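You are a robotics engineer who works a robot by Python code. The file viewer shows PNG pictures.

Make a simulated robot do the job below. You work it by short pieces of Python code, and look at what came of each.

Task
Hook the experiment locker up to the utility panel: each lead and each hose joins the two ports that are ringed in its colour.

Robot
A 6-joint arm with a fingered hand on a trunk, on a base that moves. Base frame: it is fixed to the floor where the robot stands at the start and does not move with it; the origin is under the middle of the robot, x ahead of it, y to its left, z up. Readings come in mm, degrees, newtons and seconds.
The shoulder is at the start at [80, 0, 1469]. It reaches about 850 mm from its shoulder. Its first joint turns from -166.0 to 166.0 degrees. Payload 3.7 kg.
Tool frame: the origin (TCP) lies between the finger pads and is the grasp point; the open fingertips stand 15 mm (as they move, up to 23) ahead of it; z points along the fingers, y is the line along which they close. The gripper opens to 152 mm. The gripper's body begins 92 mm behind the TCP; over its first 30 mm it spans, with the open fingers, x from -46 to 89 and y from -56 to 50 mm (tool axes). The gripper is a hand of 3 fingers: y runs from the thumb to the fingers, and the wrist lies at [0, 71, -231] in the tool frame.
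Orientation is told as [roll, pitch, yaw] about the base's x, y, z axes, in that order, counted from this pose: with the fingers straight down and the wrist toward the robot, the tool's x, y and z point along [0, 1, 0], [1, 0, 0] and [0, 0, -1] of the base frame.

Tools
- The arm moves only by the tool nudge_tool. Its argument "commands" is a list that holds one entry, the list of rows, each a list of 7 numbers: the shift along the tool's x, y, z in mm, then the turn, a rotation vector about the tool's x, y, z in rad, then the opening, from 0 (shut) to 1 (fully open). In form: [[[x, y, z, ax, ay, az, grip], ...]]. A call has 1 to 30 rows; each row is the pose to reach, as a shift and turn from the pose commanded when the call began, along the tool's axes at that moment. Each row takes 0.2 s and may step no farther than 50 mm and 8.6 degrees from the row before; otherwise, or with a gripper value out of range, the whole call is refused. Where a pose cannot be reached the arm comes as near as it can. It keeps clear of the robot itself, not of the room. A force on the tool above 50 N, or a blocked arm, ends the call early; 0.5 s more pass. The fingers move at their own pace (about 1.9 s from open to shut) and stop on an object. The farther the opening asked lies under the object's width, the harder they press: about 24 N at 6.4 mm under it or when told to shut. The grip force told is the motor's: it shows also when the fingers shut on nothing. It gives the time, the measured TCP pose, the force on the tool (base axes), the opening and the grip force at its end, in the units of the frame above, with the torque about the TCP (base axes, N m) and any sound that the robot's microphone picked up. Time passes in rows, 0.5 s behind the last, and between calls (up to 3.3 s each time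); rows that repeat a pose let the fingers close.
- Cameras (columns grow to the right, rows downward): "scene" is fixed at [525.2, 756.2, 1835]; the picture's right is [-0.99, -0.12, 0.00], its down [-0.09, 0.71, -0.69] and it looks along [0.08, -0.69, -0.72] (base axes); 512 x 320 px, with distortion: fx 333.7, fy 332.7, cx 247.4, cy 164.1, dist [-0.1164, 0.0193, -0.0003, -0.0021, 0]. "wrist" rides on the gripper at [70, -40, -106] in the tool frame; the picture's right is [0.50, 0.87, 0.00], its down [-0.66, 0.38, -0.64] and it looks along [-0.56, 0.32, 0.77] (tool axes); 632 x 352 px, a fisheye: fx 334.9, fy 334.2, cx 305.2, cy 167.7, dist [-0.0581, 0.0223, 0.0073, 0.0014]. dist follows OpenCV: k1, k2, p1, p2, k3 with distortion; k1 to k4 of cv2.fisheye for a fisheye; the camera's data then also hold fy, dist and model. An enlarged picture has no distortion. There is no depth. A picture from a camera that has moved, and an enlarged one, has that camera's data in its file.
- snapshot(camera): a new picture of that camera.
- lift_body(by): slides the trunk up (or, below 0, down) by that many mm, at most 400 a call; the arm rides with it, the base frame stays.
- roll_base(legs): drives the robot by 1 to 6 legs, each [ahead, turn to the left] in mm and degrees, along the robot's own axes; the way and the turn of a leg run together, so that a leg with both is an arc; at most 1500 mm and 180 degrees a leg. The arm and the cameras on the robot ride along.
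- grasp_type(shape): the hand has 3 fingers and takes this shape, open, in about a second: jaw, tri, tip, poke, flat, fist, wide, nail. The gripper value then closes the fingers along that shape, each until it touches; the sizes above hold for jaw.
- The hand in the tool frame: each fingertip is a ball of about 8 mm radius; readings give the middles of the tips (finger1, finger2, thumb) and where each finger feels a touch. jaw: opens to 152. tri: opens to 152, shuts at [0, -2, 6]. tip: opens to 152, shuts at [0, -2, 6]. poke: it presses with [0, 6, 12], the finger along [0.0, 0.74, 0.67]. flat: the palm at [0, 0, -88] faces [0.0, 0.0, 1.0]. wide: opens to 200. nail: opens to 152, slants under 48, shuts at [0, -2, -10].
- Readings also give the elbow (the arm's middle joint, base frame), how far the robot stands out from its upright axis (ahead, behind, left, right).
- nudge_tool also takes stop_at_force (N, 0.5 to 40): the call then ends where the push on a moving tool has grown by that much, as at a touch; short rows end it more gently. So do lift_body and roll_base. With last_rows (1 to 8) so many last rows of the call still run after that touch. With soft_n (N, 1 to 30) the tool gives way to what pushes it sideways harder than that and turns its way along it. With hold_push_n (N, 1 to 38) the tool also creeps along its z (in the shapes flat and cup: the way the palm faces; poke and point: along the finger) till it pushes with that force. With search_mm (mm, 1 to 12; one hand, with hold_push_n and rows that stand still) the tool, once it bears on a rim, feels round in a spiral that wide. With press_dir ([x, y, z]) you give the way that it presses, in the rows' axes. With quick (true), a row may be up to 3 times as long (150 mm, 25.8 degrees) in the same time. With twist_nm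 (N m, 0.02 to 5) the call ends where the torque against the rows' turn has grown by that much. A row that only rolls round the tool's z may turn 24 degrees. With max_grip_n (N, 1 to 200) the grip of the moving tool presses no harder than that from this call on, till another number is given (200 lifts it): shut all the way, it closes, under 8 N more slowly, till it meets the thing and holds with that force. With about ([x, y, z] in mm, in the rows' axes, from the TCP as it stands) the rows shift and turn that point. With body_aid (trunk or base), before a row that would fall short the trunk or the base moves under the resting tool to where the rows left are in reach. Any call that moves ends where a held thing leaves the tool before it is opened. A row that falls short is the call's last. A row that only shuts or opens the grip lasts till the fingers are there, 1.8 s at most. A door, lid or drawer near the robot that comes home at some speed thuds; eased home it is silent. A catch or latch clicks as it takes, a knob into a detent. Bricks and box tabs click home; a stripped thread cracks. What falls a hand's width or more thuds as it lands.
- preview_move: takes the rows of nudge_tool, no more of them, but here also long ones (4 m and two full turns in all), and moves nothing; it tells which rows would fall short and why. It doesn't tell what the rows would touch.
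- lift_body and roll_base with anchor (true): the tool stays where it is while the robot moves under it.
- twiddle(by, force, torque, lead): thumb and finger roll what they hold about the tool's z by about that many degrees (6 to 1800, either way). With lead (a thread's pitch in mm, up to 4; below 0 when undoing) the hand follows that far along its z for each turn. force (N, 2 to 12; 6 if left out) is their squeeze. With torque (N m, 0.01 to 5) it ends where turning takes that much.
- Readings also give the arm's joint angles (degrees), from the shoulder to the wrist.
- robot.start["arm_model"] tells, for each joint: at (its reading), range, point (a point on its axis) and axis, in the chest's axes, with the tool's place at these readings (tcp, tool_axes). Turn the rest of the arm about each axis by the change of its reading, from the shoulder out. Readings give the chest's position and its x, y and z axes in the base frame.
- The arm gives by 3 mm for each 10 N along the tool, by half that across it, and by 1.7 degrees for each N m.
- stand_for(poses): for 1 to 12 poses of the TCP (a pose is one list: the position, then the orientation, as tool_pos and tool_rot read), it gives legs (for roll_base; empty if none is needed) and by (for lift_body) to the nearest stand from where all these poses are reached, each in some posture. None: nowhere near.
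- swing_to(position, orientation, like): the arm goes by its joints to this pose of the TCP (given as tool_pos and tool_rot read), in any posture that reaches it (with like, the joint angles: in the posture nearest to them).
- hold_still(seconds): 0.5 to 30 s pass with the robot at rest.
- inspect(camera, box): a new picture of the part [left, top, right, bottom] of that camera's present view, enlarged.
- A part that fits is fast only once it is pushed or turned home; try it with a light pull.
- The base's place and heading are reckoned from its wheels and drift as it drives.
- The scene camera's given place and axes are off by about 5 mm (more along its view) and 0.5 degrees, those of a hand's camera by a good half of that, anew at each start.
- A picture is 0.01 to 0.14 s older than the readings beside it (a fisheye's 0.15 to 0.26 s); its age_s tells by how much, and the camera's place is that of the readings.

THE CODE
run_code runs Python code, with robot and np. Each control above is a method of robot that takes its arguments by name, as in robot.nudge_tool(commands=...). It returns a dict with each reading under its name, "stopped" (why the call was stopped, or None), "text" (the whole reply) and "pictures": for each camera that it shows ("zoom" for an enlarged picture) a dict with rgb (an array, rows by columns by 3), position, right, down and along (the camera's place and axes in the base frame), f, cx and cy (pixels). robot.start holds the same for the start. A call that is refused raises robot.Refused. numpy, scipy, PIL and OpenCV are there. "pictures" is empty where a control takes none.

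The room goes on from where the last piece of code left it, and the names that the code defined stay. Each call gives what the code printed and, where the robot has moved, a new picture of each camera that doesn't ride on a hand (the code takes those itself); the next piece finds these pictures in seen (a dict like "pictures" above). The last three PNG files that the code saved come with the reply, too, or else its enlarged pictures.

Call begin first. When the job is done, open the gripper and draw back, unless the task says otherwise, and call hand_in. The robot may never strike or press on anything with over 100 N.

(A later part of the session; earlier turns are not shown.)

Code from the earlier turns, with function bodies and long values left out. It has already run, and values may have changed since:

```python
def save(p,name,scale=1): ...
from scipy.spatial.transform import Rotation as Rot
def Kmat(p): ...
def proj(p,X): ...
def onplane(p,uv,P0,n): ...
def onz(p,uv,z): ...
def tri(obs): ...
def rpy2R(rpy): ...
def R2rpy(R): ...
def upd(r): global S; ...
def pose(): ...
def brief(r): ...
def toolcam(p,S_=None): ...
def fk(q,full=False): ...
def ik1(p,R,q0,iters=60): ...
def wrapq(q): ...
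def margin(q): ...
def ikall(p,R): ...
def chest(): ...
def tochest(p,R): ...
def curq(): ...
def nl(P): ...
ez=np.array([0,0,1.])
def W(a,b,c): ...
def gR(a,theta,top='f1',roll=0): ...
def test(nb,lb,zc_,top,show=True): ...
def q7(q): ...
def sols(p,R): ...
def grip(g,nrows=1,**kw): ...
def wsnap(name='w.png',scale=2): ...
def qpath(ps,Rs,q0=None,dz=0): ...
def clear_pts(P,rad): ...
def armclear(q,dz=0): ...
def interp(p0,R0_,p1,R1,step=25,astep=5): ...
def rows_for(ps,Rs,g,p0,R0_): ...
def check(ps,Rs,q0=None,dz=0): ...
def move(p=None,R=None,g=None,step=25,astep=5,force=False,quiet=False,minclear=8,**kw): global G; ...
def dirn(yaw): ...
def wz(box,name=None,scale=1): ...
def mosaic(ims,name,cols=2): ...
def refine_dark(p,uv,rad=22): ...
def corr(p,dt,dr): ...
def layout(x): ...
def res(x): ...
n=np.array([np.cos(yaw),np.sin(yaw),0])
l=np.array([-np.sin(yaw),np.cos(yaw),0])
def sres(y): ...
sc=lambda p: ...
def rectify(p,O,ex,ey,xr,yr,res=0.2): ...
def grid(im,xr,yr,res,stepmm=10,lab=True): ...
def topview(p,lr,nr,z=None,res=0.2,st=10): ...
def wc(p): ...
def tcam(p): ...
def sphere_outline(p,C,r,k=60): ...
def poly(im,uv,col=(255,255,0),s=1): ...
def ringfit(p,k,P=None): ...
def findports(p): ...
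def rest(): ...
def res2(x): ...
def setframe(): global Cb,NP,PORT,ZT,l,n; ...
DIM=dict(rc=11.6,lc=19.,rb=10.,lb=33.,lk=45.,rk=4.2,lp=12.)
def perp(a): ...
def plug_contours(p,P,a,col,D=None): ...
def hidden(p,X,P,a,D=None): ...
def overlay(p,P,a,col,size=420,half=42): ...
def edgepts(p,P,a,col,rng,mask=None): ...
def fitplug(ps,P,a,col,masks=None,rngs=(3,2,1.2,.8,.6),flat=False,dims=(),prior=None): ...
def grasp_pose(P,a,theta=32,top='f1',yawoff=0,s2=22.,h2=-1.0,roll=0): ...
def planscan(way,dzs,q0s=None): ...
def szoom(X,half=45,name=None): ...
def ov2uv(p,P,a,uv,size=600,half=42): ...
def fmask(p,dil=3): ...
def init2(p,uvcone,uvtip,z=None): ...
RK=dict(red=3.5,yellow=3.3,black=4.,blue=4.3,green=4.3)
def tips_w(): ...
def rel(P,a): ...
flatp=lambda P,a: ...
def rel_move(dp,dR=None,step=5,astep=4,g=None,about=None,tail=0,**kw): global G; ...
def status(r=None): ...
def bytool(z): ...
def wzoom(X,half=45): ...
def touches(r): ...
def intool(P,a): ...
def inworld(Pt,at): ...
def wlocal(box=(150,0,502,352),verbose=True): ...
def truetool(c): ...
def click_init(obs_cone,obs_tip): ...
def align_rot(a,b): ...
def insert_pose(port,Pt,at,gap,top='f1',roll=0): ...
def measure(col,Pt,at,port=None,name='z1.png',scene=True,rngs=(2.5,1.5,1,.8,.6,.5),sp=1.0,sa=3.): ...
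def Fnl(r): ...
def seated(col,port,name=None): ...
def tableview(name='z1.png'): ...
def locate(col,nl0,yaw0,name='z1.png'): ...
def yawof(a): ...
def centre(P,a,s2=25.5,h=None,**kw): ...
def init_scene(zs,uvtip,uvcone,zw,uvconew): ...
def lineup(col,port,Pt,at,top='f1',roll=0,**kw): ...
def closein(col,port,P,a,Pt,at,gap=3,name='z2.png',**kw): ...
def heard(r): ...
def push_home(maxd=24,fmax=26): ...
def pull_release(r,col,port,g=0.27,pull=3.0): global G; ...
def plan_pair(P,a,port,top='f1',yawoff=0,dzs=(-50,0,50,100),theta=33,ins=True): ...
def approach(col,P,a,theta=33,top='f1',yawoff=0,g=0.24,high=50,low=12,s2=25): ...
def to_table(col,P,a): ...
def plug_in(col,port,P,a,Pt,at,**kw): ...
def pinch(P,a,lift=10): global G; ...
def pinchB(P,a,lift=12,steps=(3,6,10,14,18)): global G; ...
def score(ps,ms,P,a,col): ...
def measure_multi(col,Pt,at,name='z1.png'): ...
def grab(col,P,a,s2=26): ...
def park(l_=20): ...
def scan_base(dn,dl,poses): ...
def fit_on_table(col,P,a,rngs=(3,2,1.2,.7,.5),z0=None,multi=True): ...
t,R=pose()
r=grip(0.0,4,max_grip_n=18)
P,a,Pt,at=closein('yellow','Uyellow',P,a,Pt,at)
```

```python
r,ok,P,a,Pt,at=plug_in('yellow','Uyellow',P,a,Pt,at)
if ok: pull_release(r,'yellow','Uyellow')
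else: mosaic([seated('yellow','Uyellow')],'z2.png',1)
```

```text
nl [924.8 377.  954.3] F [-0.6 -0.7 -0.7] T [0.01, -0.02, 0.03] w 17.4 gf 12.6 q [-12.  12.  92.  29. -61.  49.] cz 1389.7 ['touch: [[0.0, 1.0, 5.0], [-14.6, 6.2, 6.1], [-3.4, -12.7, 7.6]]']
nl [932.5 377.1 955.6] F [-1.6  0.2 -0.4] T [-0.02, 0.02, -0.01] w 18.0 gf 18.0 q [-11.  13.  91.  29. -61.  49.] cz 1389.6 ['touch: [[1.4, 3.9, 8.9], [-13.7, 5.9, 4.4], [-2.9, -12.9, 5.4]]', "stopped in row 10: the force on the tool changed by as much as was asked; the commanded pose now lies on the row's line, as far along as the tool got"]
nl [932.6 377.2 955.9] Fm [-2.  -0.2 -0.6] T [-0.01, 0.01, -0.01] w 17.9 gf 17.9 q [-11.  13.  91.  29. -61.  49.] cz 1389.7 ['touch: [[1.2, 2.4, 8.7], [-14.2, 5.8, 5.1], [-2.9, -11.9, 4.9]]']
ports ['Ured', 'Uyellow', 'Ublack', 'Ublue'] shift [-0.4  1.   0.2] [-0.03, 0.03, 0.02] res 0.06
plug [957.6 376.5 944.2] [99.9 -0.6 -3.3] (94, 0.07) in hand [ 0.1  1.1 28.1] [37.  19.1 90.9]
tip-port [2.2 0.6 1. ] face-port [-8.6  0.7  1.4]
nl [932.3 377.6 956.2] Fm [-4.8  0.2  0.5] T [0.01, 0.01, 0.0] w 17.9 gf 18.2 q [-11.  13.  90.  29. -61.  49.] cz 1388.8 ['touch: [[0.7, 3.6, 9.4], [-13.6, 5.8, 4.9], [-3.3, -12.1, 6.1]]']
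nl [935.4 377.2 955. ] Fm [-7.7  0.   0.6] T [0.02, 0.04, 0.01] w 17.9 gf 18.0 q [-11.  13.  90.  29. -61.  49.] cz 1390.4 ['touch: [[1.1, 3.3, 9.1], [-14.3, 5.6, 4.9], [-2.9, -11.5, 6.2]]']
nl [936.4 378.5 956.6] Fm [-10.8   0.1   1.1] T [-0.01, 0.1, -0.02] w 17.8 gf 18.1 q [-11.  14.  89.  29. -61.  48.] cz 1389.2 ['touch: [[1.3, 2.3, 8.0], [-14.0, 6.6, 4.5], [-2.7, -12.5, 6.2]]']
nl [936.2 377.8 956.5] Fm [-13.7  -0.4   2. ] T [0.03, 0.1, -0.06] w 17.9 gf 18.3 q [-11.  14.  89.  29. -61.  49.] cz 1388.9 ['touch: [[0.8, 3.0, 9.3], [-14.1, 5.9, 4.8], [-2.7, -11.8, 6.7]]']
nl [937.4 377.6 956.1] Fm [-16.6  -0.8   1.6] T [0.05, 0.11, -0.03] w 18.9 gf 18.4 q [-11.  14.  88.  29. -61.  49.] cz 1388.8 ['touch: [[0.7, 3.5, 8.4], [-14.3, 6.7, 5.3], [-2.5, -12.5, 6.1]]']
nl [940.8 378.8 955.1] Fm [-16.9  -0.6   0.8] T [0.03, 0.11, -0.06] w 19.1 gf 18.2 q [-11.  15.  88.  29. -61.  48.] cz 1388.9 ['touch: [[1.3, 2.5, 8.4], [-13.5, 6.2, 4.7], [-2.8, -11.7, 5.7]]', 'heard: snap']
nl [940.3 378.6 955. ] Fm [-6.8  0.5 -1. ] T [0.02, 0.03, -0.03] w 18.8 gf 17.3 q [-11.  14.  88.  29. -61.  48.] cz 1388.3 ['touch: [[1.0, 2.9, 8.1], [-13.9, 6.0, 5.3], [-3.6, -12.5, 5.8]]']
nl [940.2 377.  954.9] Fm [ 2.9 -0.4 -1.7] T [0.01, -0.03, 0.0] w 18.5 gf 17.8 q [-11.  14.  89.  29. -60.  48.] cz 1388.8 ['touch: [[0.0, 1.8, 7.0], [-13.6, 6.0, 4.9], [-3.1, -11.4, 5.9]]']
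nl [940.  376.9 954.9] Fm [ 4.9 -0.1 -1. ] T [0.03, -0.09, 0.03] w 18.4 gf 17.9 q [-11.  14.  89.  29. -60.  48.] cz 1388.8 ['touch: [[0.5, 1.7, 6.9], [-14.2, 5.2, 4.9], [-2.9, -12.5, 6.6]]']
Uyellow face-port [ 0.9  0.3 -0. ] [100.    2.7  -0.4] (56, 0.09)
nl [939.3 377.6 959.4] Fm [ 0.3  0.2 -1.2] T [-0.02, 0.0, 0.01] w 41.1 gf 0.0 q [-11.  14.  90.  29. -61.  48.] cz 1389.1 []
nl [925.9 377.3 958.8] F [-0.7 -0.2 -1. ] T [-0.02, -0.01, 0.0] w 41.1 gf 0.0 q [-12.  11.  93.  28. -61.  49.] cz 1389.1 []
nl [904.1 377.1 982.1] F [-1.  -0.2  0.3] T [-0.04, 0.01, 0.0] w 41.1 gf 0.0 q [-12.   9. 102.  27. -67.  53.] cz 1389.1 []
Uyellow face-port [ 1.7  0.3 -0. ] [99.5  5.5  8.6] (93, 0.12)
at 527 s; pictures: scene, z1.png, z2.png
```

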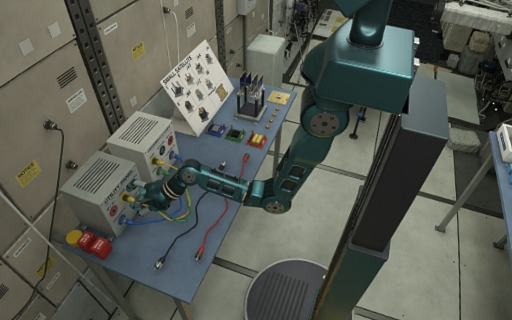

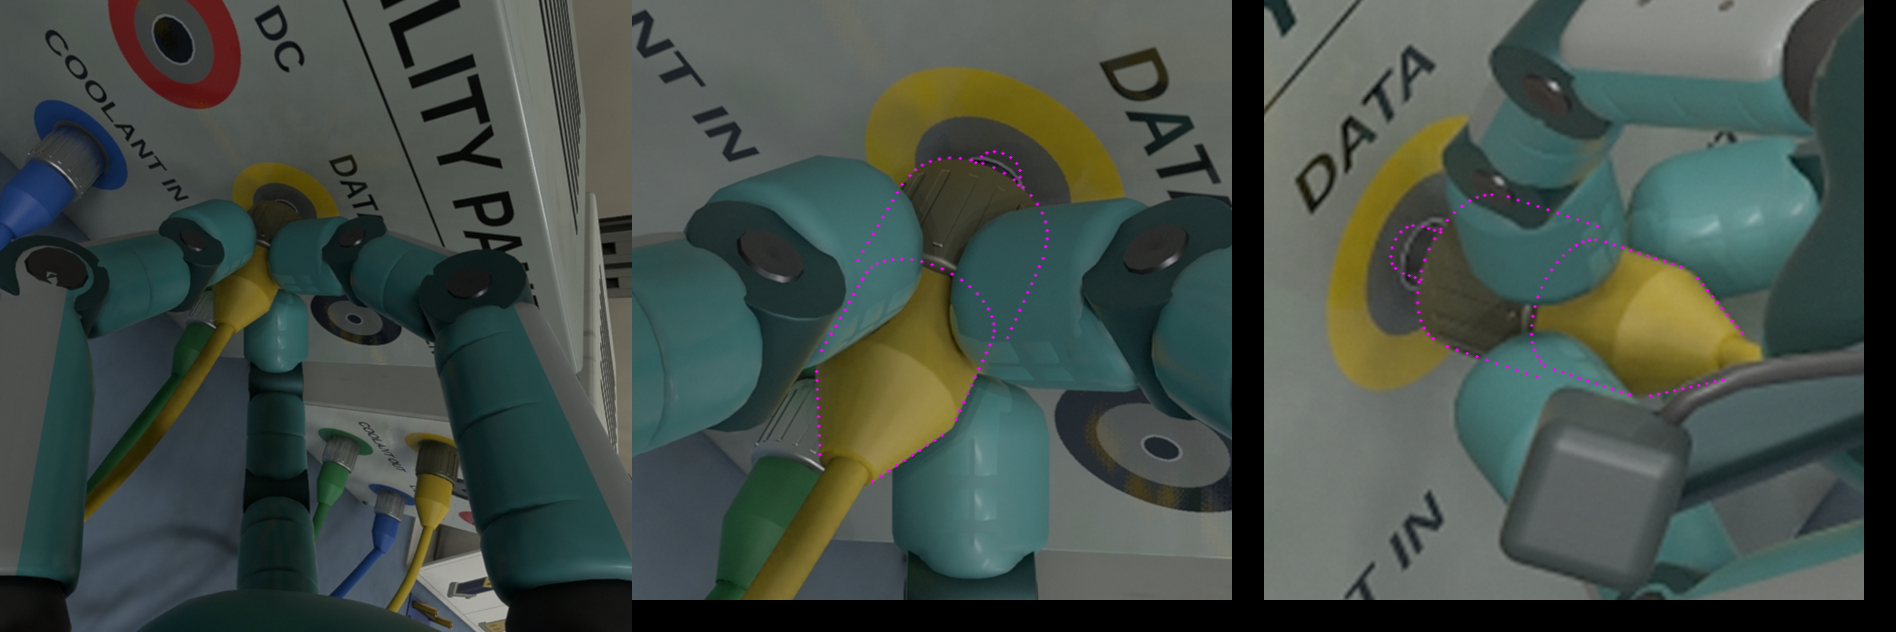

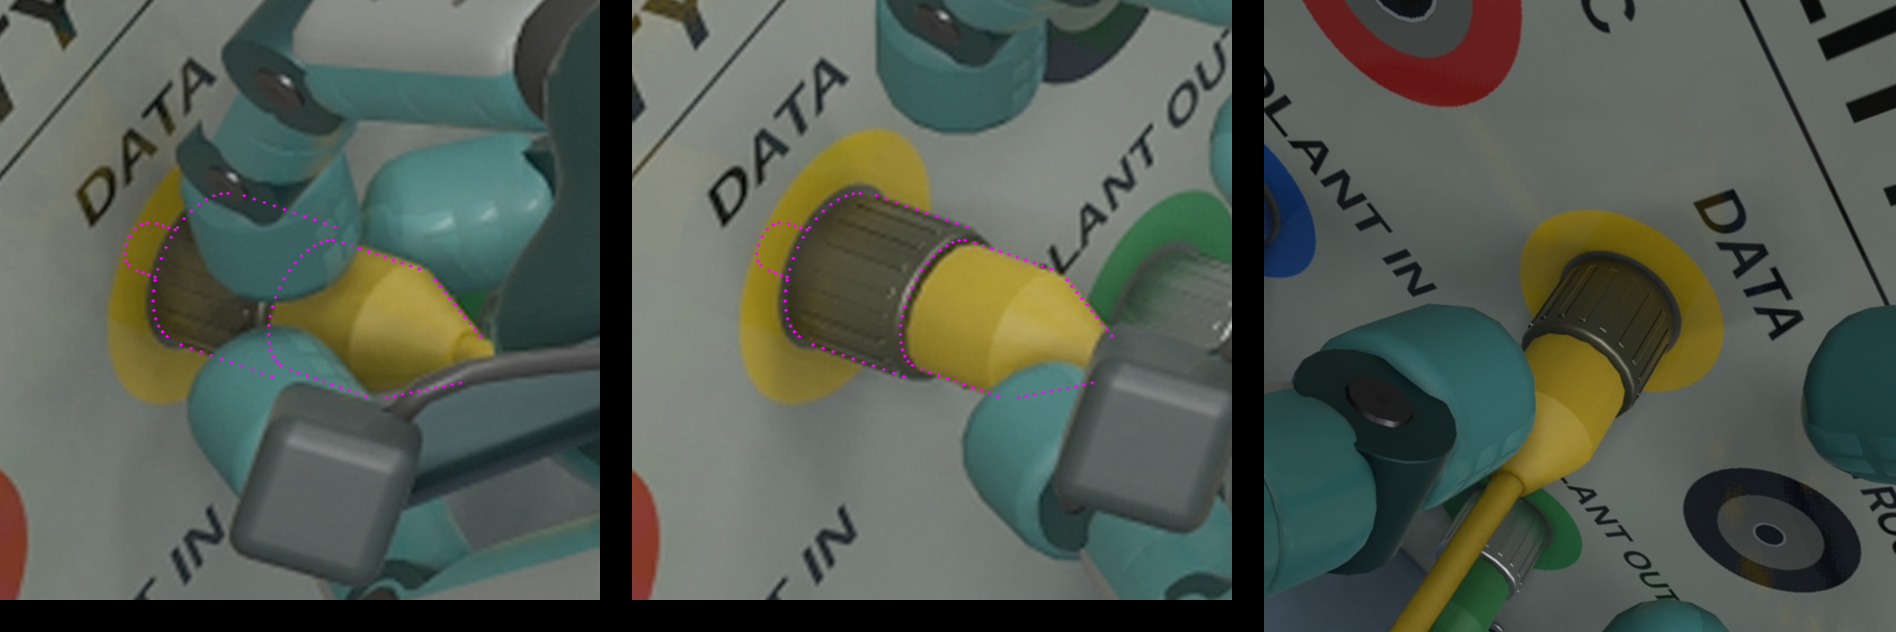

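```python
park()
r=robot.inspect(camera='scene',box=[95,140,235,285]);save(r['pictures']['zoom'],'z2.png',2)
```

```text
nl [ 873.3  375.9 1039.2] F [-0.3  0.3 -0.4] T [0.03, 0.04, -0.02] w 41.1 gf 0.0 q [-13.   8. 117.  24. -79.  60.] cz 1389.1 []
nl [ 833.1   19.4 1063.3] F [0.5 0.1 0.5] T [0.01, -0.01, -0.04] w 41.1 gf 0.0 q [ 33.  14. 119.  33. -97.  60.] cz 1389.1 []
at 532 s; pictures: scene, z1.png, z2.png
```

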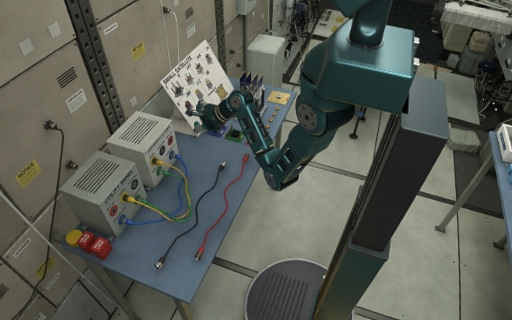

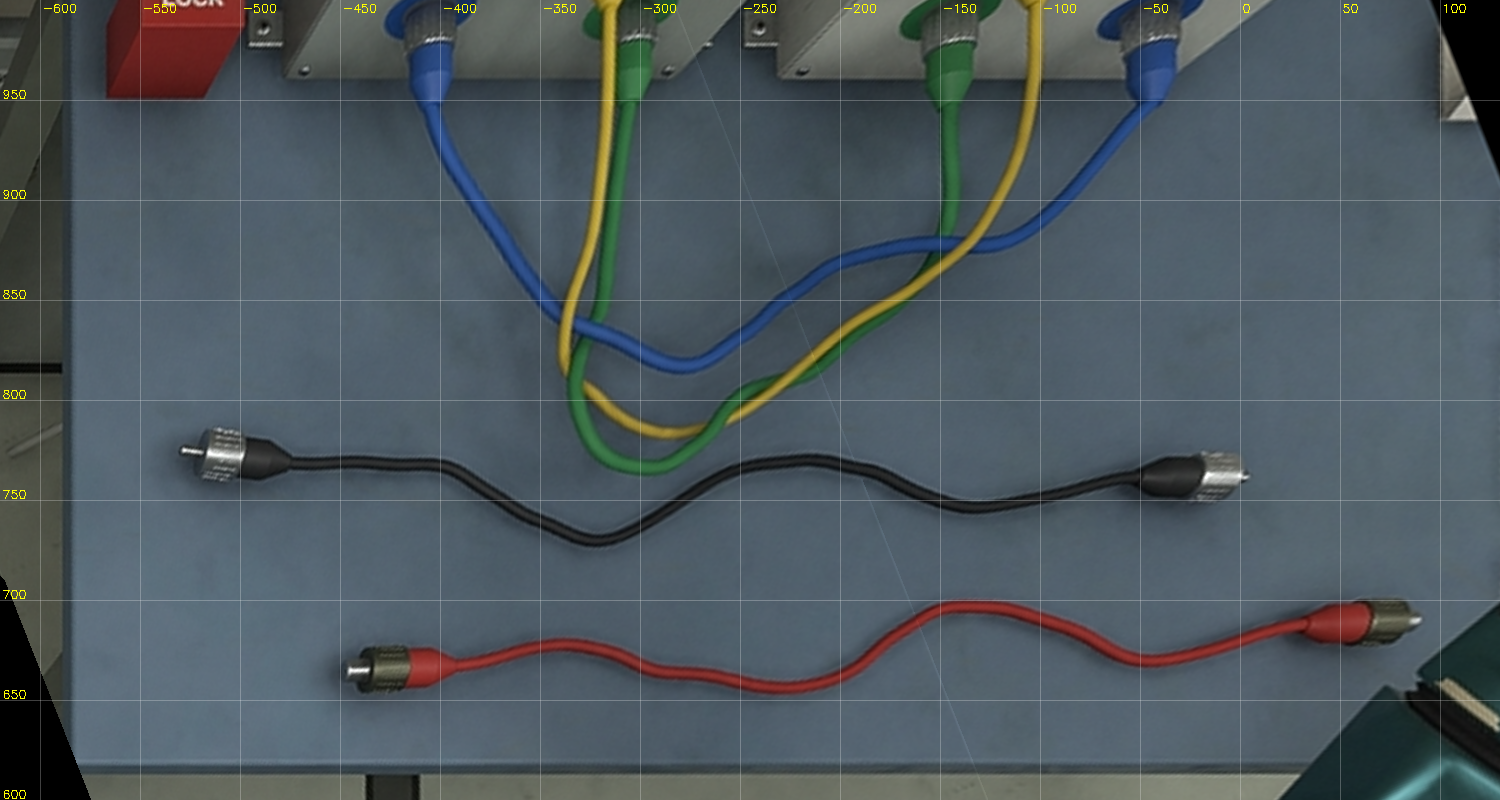

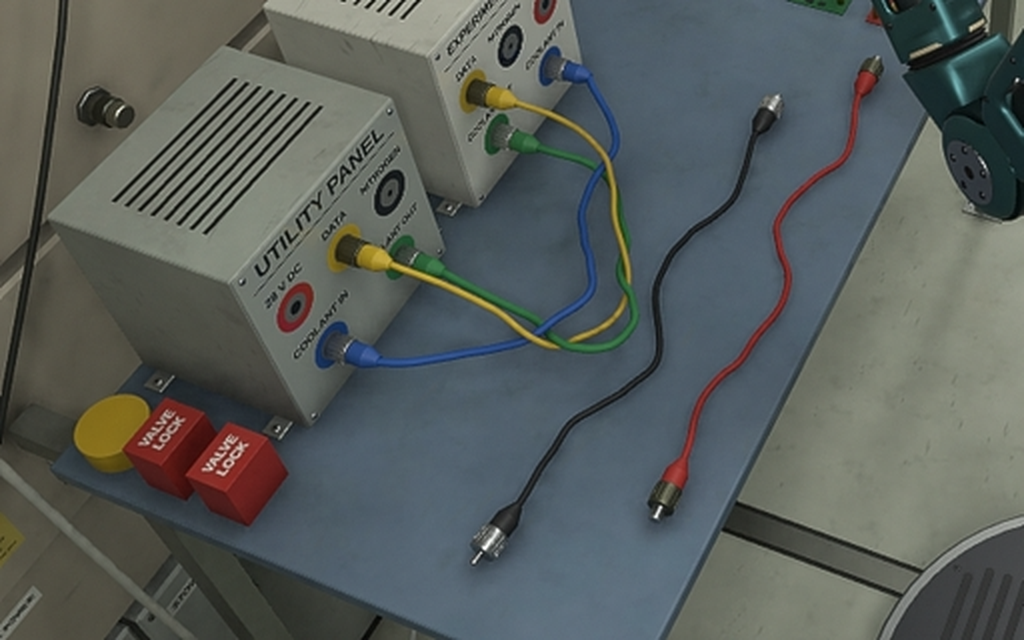

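```python
PkL,akL=locate('black',(772,521),83,'z2.png')
r=upd(robot.lift_body(by=12));status(r)
move(W(790,330,1040),gR(dirn(15),33))
move(W(775,480,935),gR(dirn(55),34))
P,a=approach('black',PkL,akL,34,yawoff=-8,g=0.22,high=35,low=12,s2=25)
```

```text
black [772.2 520.8 835.8] yaw 82.8 (124, 0.06)
nl [ 832.    20.5 1075.2] F [-0.4 -0.5 -0.5] T [0.02, -0.03, 0.0] w 41.1 gf 0.0 q [ 33.  14. 119.  33. -97.  60.] cz 1401.6 []
nl [ 789.8  329.9 1040.9] F [ 0.8 -0.2 -0.3] T [0.03, -0.02, 0.02] w 41.1 gf 0.1 q [   5.    0.  129.   44. -103.   44.] cz 1401.4 []
nl [774.1 478.2 932.9] F [-0.1 -0.   0.2] T [0.06, 0.03, -0.01] w 41.1 gf 0.1 q [  -9.   10.   93.   47. -103.    8.] cz 1401.4 []
nl [771.2 499.1 880.4] F [-0.7 -0.6 -1.1] T [0.0, 0.03, -0.03] w 33.6 gf 0.1 q [ -10.   22.   64.   42. -105.  -18.] cz 1401.4 []
nl [769.  495.8 871.5] F [ 0.7 -0.3  0.3] T [0.01, -0.02, 0.01] w 33.6 gf 0.1 q [  -9.   21.   62.   42. -103.  -20.] cz 1401.4 []
nl [769.3 496.3 856.6] F [-0.1  0.6  0.5] T [-0.01, -0.01, -0.02] w 33.6 gf 0.1 q [ -10.   23.   57.   41. -100.  -23.] cz 1401.4 []
plug [768.  516.5 838.9] yaw 84.9 (40, 91) tips rel [[-1.4, -5.8, 35.1], [-26.7, -23.6, 3.6], [-18.5, 19.0, 4.0]]
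at 542 s; pictures: scene, z2.png, z1.png
```

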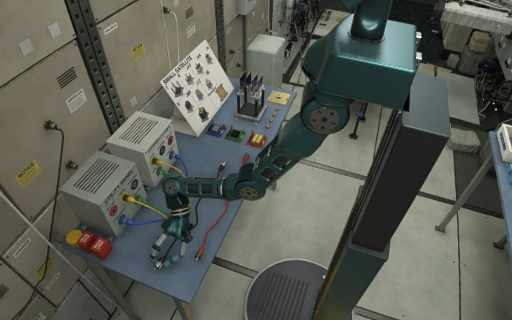

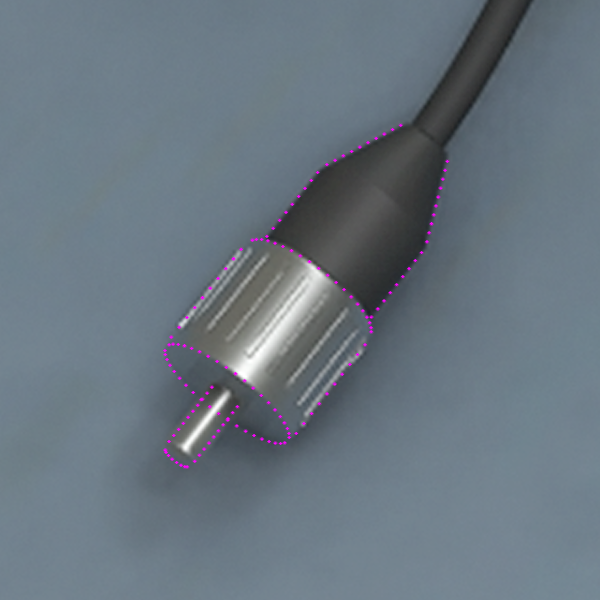

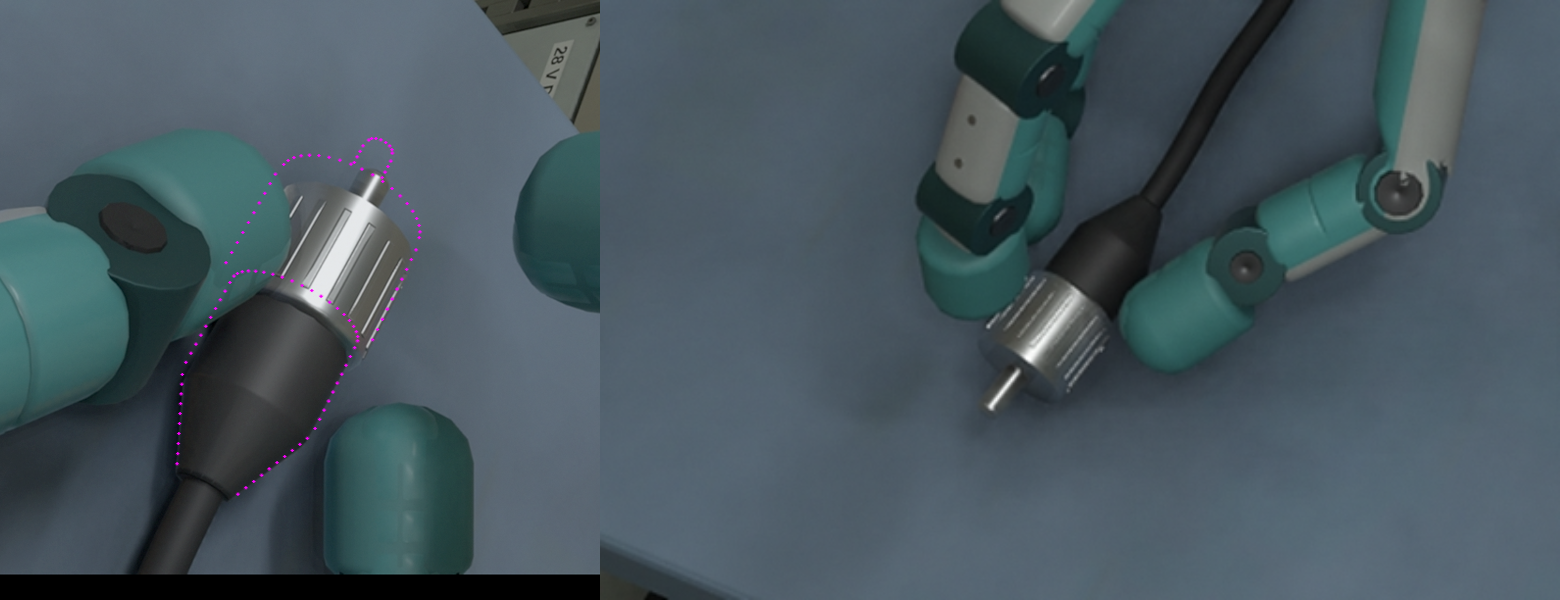

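```python
def fit_on_table(col,P,a,rngs=(3,2,1.2,.7,.5),z0=None,wide=False):
    DIM['rk']=RK[col];z0=832.2
    zw=wzoom(P-15*a,40);m=fmask(zw);C=P-22*a;C[2]=z0;out=[];lf=np.cross(ez,a)
    starts=[(0,0,0),(-7,0,0),(7,0,0),(0,-3,0),(0,3,0),(0,0,2.5),(0,0,-2.5)]
    if wide: starts+=[(0,-3,2.5),(0,-3,-2.5),(0,3,2.5),(0,3,-2.5),(0,-6,0),(0,6,0)]
    for dy,ds,dl in starts:
        a0=Rot.from_rotvec(ez*np.radians(dy)).apply(a);P0=C+ds*a+dl*lf+22*a0
        P1,a1,e=fitplug([zw],P0,a0,col,[m],rngs=rngs,prior=lambda P,a:[a[2]*30]*5+[(P[2]-z0)*.12]*12+list((P-P0)*.04)+list((a-a0)*1.5))
        (g,t),=score([zw],[m],P1,a1,col);out.append((g-.4*t,P1,a1,(int(g),int(t))))
    _,P,a,e=max(out,key=lambda o:o[0]);a=a.copy();a[2]=0;a/=np.linalg.norm(a)
    print('plug',nl(P),'yaw',yawof(a),e,'tips rel',rel(P,a).round(1).tolist())
    return P,a,overlay(zw,P,a,col,600)
P,a,im=fit_on_table('black',PkL-3*l+n,akL,wide=True);mosaic([im],'z1.png',1)
```

```text
plug [774.  516.7 832.3] yaw 82.0 (77, 90) tips rel [[-2.1, -0.0, 41.6], [-26.5, -19.0, 10.1], [-20.4, 24.0, 10.5]]
at 542 s; pictures: z1.png
```

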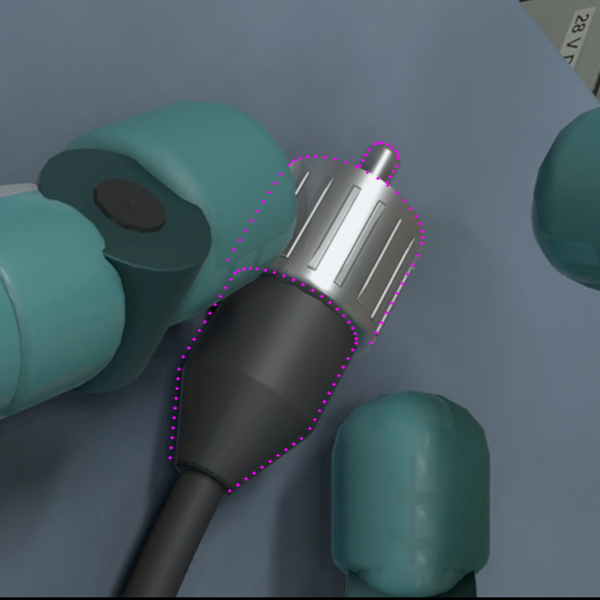

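```python
P,a=grab('black',P,a)
```

```text
nl [772.6 494.3 851.4] F [ 0.3  1.  -0.6] T [0.0, -0.02, 0.0] w 33.6 gf 0.2 q [ -9.  23.  54.  40. -99. -24.] cz 1401.4 []
plug [775.7 517.2 832. ] yaw 81.7 (71, 86) tips rel [[-4.2, -2.0, 36.5], [-28.5, -21.3, 5.0], [-22.5, 21.7, 5.2]]
nl [772.5 494.  850.9] Fm [-0.1 -0.1  1.1] T [-0.01, 0.0, -0.04] w 24.1 gf 1.5 q [ -9.  23.  54.  40. -99. -25.] cz 1401.5 ['touch: [-, [-16.2, 1.6, 7.2], [-4.4, -14.9, 7.5]]']
nl [772.7 493.6 845.6] Fm [ 0.7 -0.1  1.2] T [-0.02, -0.01, -0.03] w 25.5 gf 0.5 q [ -9.  24.  52.  40. -98. -26.] cz 1401.4 ['touch: [-, [-17.1, 3.7, 5.9], [-4.9, -14.9, 8.5]]']
nl [770.9 494.4 843.6] Fm [0.4 0.2 1.5] T [0.01, 0.01, 0.01] w 25.5 gf 0.4 q [ -9.  24.  52.  40. -98. -26.] cz 1401.4 ['touch: [-, [-17.3, 3.9, 5.8], [-4.7, -15.1, 6.6]]']
nl [771.9 493.4 841.4] Fm [-0.3 -0.   0.8] T [-0.03, 0.03, 0.0] w 25.4 gf 0.4 q [ -9.  24.  51.  40. -97. -26.] cz 1401.4 ['touch: [-, [-15.1, 5.0, 5.5], [-4.2, -14.4, 7.0]]']
nl [772.2 493.4 840.9] Fm [-0.1  0.2  2.1] T [0.02, 0.0, -0.01] w 25.4 gf 0.6 q [ -9.  24.  50.  40. -97. -26.] cz 1401.5 ['touch: [-, [-19.1, 7.6, 8.0], [-3.5, -17.6, 11.6]]']
nl [771.9 493.3 841.1] Fm [-1.4 -0.3  4.7] T [0.04, 0.02, 0.0] w 25.6 gf 0.7 q [ -9.  24.  50.  40. -97. -27.] cz 1400.8 ['touch: [-, [-20.2, 7.2, 8.7], [-3.9, -17.8, 13.0]]']
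plug [777.3 517.9 832.1] yaw 78.8 (54, 67) tips rel [[-10.2, -0.9, 23.2], [-27.0, -18.5, -3.0], [-25.1, 16.8, -2.5]]
nl [772.3 493.  840.9] Fm [-1.2  0.3  3.8] T [0.0, 0.0, 0.02] w 22.9 gf 2.1 q [ -9.  24.  50.  40. -97. -27.] cz 1400.8 ['touch: [-, [-17.5, 5.9, 7.2], [-4.5, -16.4, 9.8]]']
[[13.1, 8.4, 3.8], [-17.0, 9.8, 6.3], [-0.3, -18.8, 5.8]]
nl [770.8 495.3 850.6] Fm [-0.3 -0.3 -0.6] T [0.0, 0.03, 0.0] w 23.7 gf 3.2 q [ -9.  23.  54.  40. -99. -24.] cz 1400.7 ['touch: [-, [-14.3, 4.0, 4.5], [-2.4, -13.5, 6.8]]']
[[14.7, 8.0, 4.1], [-17.0, 9.8, 6.3], [-0.2, -19.8, 6.3]]
nl [770.9 495.3 850.6] Fm [-0.1  0.  -0.4] T [0.01, -0.01, 0.03] w 23.3 gf 3.2 q [ -9.  23.  54.  40. -99. -24.] cz 1400.7 ['touch: [-, [-14.3, 4.8, 4.8], [-2.9, -14.0, 7.4]]']
[[14.7, 8.0, 4.1], [-17.0, 9.8, 6.3], [-0.2, -19.8, 6.3]]
nl [770.9 495.2 850.6] Fm [ 0.1  0.  -0.6] T [0.01, -0.02, 0.01] w 23.3 gf 2.6 q [ -9.  23.  54.  40. -99. -24.] cz 1400.7 ['touch: [-, [-12.9, 4.7, 5.2], [-3.5, -13.4, 7.1]]']
[[14.7, 8.0, 4.1], [-17.0, 9.8, 6.3], [-0.2, -19.8, 6.3]]
nl [770.9 495.2 850.6] Fm [-0.  -0.  -0.2] T [-0.02, -0.02, 0.02] w 22.3 gf 4.4 q [ -9.  23.  54.  40. -99. -24.] cz 1400.7 ['touch: [-, [-13.4, 4.2, 4.8], [-3.6, -14.3, 6.4]]']
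[[12.3, 6.9, 2.6], [-17.0, 9.8, 6.3], [0.1, -19.5, 5.4]]
nl [770.9 495.2 850.5] Fm [ 0.1 -0.1 -0.2] T [-0.01, -0.02, -0.03] w 22.1 gf 9.6 q [ -9.  23.  54.  40. -99. -24.] cz 1400.7 ['touch: [[5.6, 3.1, 8.1], [-13.5, 4.2, 4.7], [-2.8, -13.4, 5.8]]']
[[9.4, 5.2, 2.6], [-16.2, 10.0, 5.7], [-0.2, -18.2, 5.8]]
nl [770.9 495.2 850.5] Fm [-0.2 -0.1 -0.3] T [-0.01, 0.03, 0.0] w 22.1 gf 12.4 q [ -9.  23.  54.  40. -99. -24.] cz 1400.7 ['touch: [[3.6, 1.9, 6.5], [-13.3, 5.2, 5.1], [-3.1, -14.2, 6.2]]']
[[8.0, 4.8, 2.3], [-16.5, 9.0, 4.7], [-0.2, -18.2, 5.8]]
at 559 s; pictures: scene, z1.png
```

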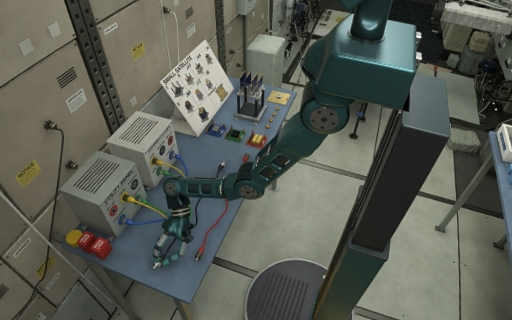

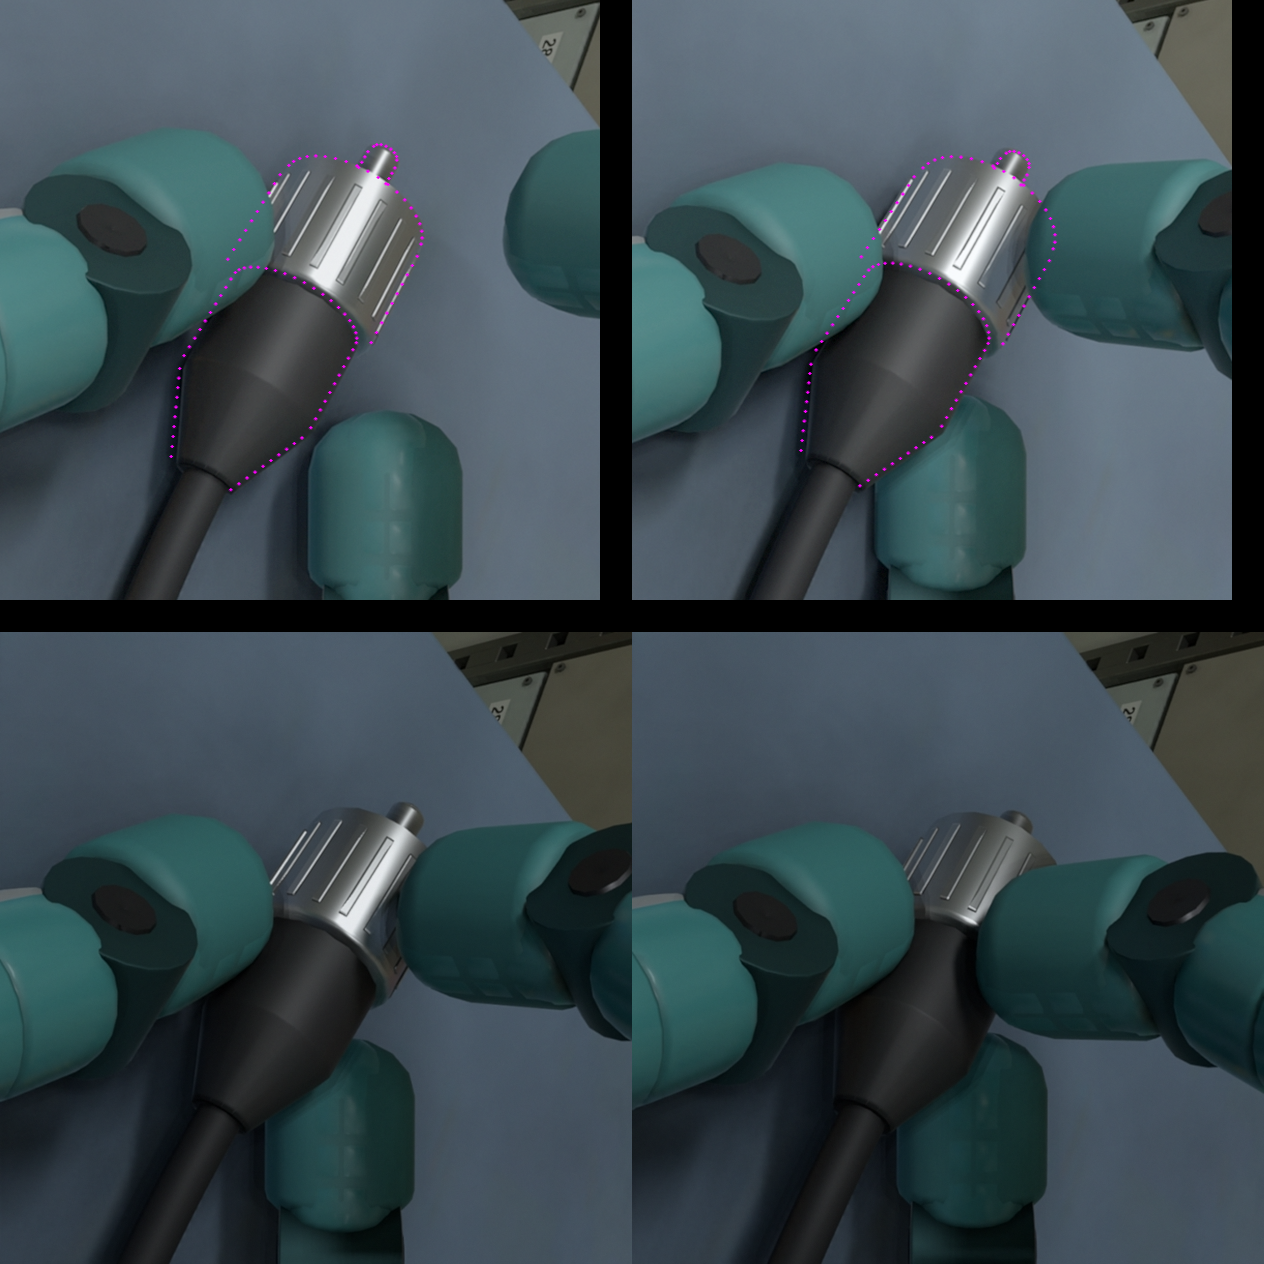

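```python
t,R=pose()
move(t+25*ez-10*l,gR(dirn(66),33),step=10)
move(W(770,430,985),gR(dirn(38),29),step=15)
move(W(860,325,1005),gR(dirn(35),24),step=15)
r=grip(0.0,4,max_grip_n=20);status(r);rest()
P,a,Pt,at=measure_multi('black',Pt,at)
```

```text
nl [770.5 483.1 875.2] F [ 0.6 -0.2 -0.7] T [0.0, 0.01, -0.02] w 22.1 gf 12.9 q [  -8.   16.   71.   45. -101.  -13.] cz 1400.7 ['touch: [[3.8, 1.7, 5.7], [-13.0, 5.3, 4.9], [-2.9, -13.7, 6.5]]']
nl [771.  430.5 984.4] F [-0.  -0.7 -0.5] T [0.0, -0.01, -0.02] w 21.8 gf 12.5 q [ -4.  -0. 113.  49. -98.  21.] cz 1400.7 ['touch: [[3.8, 2.0, 6.0], [-13.1, 4.6, 5.6], [-2.7, -12.9, 6.4]]']
nl [ 859.6  325.  1006.1] F [0.2 0.6 0.1] T [-0.04, 0.0, -0.04] w 22.3 gf 12.6 q [  13.   13.   98.   55. -104.    9.] cz 1400.7 ['touch: [[4.1, 3.0, 5.5], [-13.0, 4.9, 5.1], [-2.8, -12.7, 6.0]]']
nl [ 859.6  324.1 1006.2] Fm [-0.1  0.2 -0.2] T [0.01, 0.0, 0.02] w 22.6 gf 13.4 q [  13.   12.   98.   55. -104.    9.] cz 1400.7 ['touch: [[4.2, 2.5, 6.5], [-12.8, 5.2, 4.3], [-3.0, -12.9, 5.7]]']
ports ['Ured', 'Uyellow', 'Ublue', 'Lyellow', 'Lblack'] shift [-0.5  1.2 -0.1] [-0.06, 0.03, -0.04] res 0.07
39 [(np.int64(36), np.int64(43)), (np.int64(49), np.int64(72))] [ 3.8  2.3 27.2] [39.  22.3 89.3]
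39 [(np.int64(32), np.int64(43)), (np.int64(53), np.int64(72))] [ 3.7  2.  27.4] [39.2 21.5 89.4]
38 [(np.int64(32), np.int64(43)), (np.int64(52), np.int64(72))] [ 3.7  2.1 27.4] [39.4 21.7 89.3]
37 [(np.int64(35), np.int64(43)), (np.int64(47), np.int64(70))] [ 3.9  2.4 27.1] [38.4 22.9 89.4]
at 566 s; pictures: scene, z1.png
```

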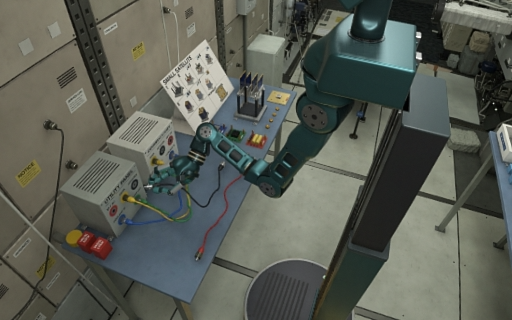

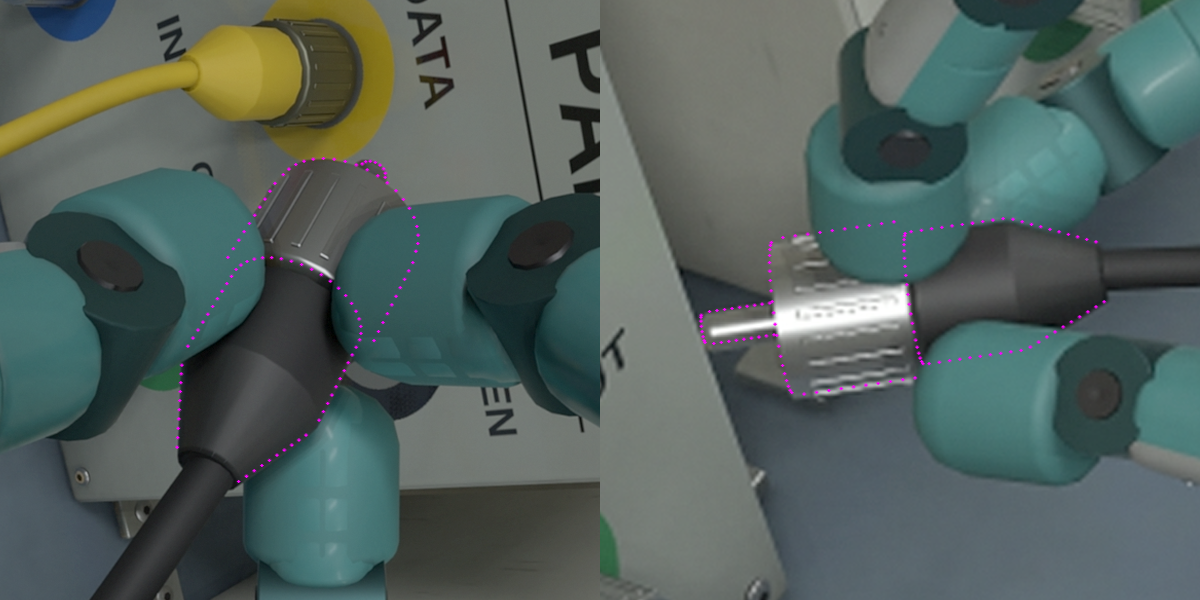

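```python
p1,R1=insert_pose('Ublack',Pt,at,22)
move(p1-28*n+45*ez,R1,step=15)
P,a,Pt,at=lineup('black','Ublack',Pt,at)
P,a,Pt,at=closein('black','Ublack',P,a,Pt,at)
```

```text
nl [889.9 313.7 995.8] F [-0.7 -0.1  0.1] T [-0.01, 0.0, 0.02] w 22.6 gf 14.4 q [ -1.   6. 107.  34. -74.  44.] cz 1400.7 ['touch: [[4.3, 3.0, 6.4], [-13.4, 5.1, 4.7], [-3.4, -12.9, 4.5]]']
nl [893.1 314.  958.2] F [ 0.3 -0.7 -0.7] T [0.02, -0.01, 0.03] w 22.2 gf 13.9 q [ -1.   5. 100.  36. -68.  39.] cz 1400.7 ['touch: [[3.8, 3.1, 6.7], [-13.1, 5.6, 5.1], [-2.9, -12.9, 5.2]]']
nl [918.7 314.4 953.4] F [ 0.1  0.7 -1.4] T [0.01, 0.0, -0.02] w 22.6 gf 14.0 q [ -1.   9.  93.  37. -66.  37.] cz 1400.7 ['touch: [[4.3, 3.4, 5.8], [-13.1, 5.1, 5.0], [-3.0, -13.1, 4.6]]']
ports ['Ublack', 'Ugreen', 'Lyellow'] shift [-0.1  1.  -0.1] [-0.11, 0.02, -0.03] res 0.1
plug [944.7 315.4 944.2] [100.    0.9  -0.6] (87, 0.06) in hand [ 3.5  1.9 27.6] [38.6 21.2 89.8]
tip-port [-10.6   1.6   1.4] face-port [-21.4   1.5   1.4]
nl [924.8 312.9 950.9] Fm [ 0.3 -0.1 -0.6] T [0.0, -0.03, 0.01] w 22.5 gf 13.5 q [ -1.  10.  91.  37. -65.  37.] cz 1400.7 ['touch: [[4.4, 3.0, 5.7], [-13.1, 5.2, 4.9], [-3.0, -13.4, 4.9]]']
ports ['Ublack', 'Ugreen', 'Lyellow'] shift [ 0.6  1.2 -0. ] [-0.06, 0.09, -0.14] res 0.1
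plug [952.3 313.5 941.9] [100.    0.4  -0.8] (87, 0.08) in hand [ 3.2  2.  28.2] [38.6 20.9 89.9]
tip-port [-3.1 -0.3 -1. ] face-port [-13.9  -0.4  -1. ]
at 573 s; pictures: scene, z1.png, z2.png
```

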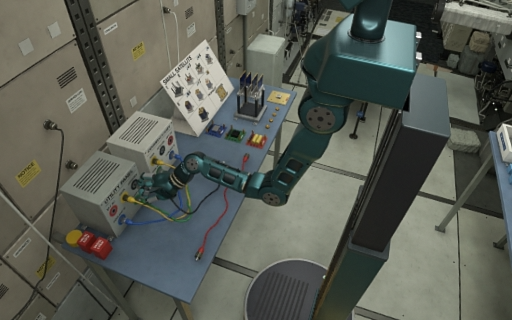

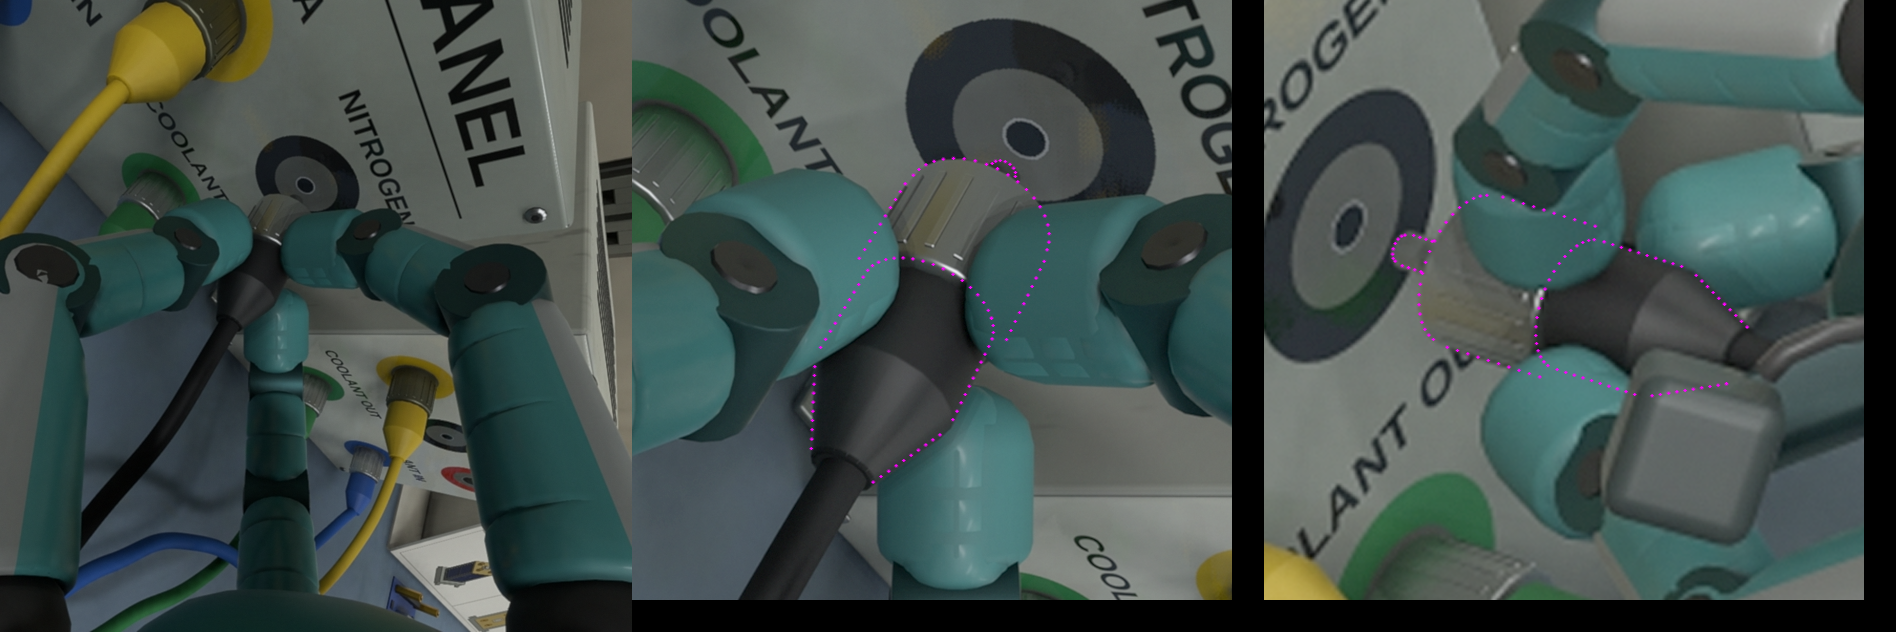

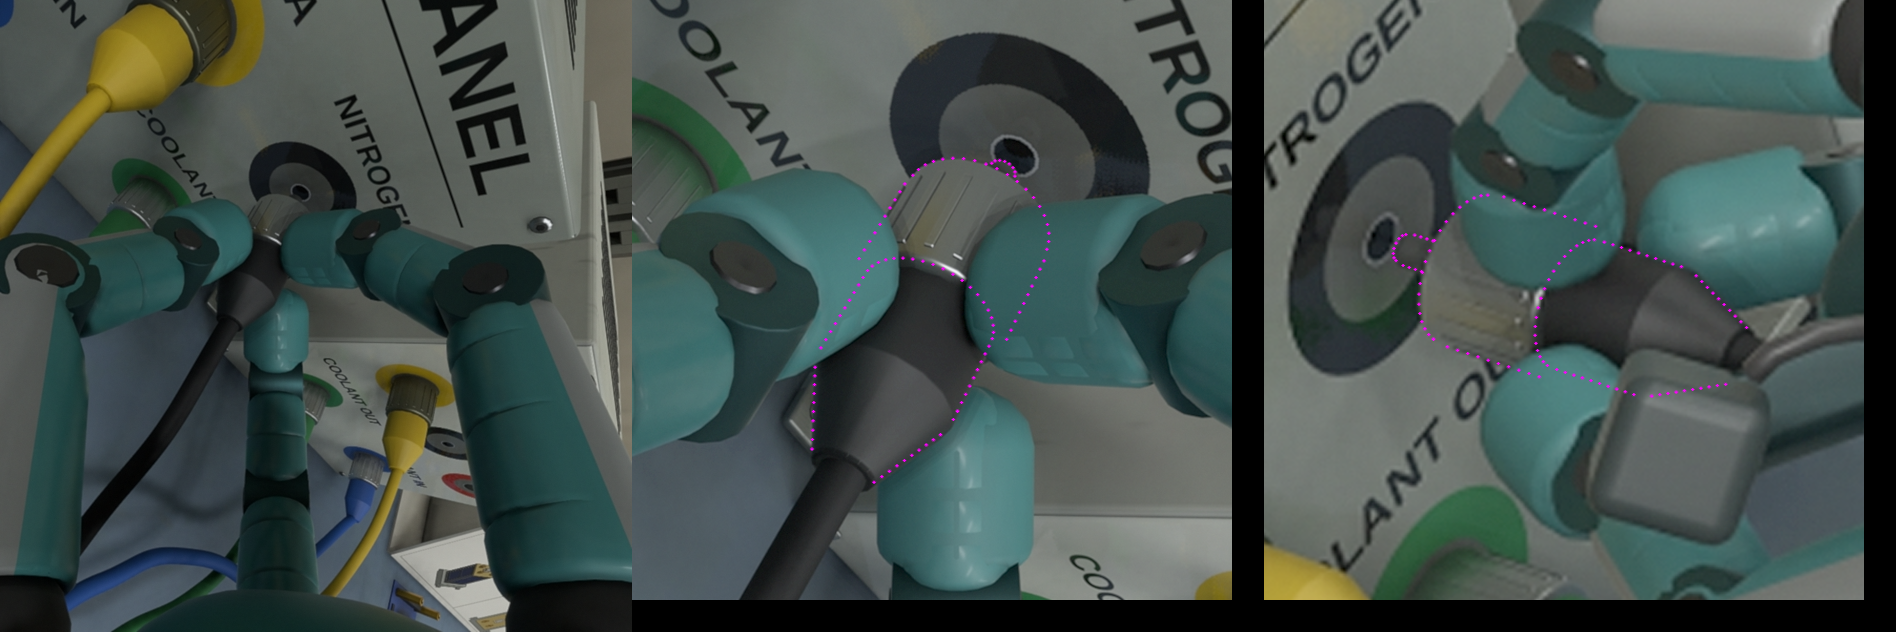

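```python
r,ok,P,a,Pt,at=plug_in('black','Ublack',P,a,Pt,at)
print(ok)
import inspect as _i
```

```text
nl [926.8 314.3 951.9] F [-0.7  0.5  0. ] T [-0.03, -0.04, -0.04] w 22.5 gf 14.9 q [ -1.  10.  91.  37. -64.  36.] cz 1400.7 ['touch: [[3.9, 3.0, 6.1], [-12.5, 4.8, 5.6], [-3.3, -13.7, 5.1]]']
nl [930.4 313.5 951.6] F [-3.5 -0.4 -0.1] T [-0.01, 0.02, 0.0] w 22.7 gf 20.4 q [ -1.  11.  89.  37. -64.  36.] cz 1400.4 ['touch: [[4.8, 2.6, 7.7], [-13.1, 5.5, 3.4], [-2.7, -13.7, 4.5]]', "stopped in row 11: the force on the tool changed by as much as was asked; the commanded pose now lies on the row's line, as far along as the tool got"]
nl [931.8 314.5 950.7] Fm [-2.7 -0.9  1. ] T [-0.07, -0.03, -0.05] w 22.5 gf 20.8 q [ -1.  11.  89.  37. -64.  36.] cz 1400.4 ['touch: [[4.2, 2.8, 8.9], [-13.3, 5.1, 6.0], [-3.9, -13.2, 4.8]]']
ports ['Ublack', 'Lyellow'] shift [-0.   0.5  1.3] [-0.01, 0.13, -0.01] res 0.03
plug [958.2 313.8 942.3] [99.8 -3.2 -4.8] (80, 0.07) in hand [ 1.8  1.9 28.1] [32.6 21.5 92. ]
tip-port [ 2.9 -0.4 -1.1] face-port [-7.9 -0.1 -0.5]
nl [933.7 315.3 952.2] Fm [-4.9 -1.1  1.7] T [0.0, -0.05, -0.04] w 22.4 gf 19.6 q [ -1.  11.  89.  37. -63.  36.] cz 1401.3 ['touch: [[4.7, 4.5, 8.8], [-13.7, 5.0, 4.5], [-2.4, -13.0, 5.4]]']
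nl [934.7 313.6 951.5] Fm [-7.6 -0.3  2.5] T [-0.02, -0.01, 0.01] w 22.3 gf 19.5 q [ -1.  12.  88.  37. -64.  36.] cz 1400.2 ['touch: [[4.6, 4.4, 8.9], [-11.9, 5.5, 4.1], [-2.1, -13.2, 4.5]]']
nl [935.3 314.9 950.9] Fm [-11.3  -0.1   2.4] T [-0.01, 0.0, -0.03] w 22.1 gf 19.9 q [ -1.  12.  88.  37. -64.  36.] cz 1399.8 ['touch: [[4.2, 3.4, 8.9], [-12.8, 5.3, 3.3], [-4.3, -12.1, 6.0]]']
nl [937.3 314.4 952.1] Fm [-14.7  -0.1   1.6] T [0.0, 0.07, 0.02] w 22.4 gf 19.7 q [ -1.  12.  87.  37. -64.  36.] cz 1400.1 ['touch: [[4.0, 4.3, 9.5], [-12.5, 4.3, 4.2], [-3.5, -12.9, 5.3]]']
nl [939.8 313.9 951.8] Fm [-13.1  -0.1   2.1] T [0.02, 0.1, 0.0] w 22.0 gf 20.1 q [ -1.  13.  86.  37. -64.  36.] cz 1400.1 ['touch: [[4.2, 3.8, 9.4], [-12.7, 5.1, 4.6], [-3.0, -12.8, 5.9]]', 'heard: snap']
True
at 585 s; pictures: scene, z1.png
```

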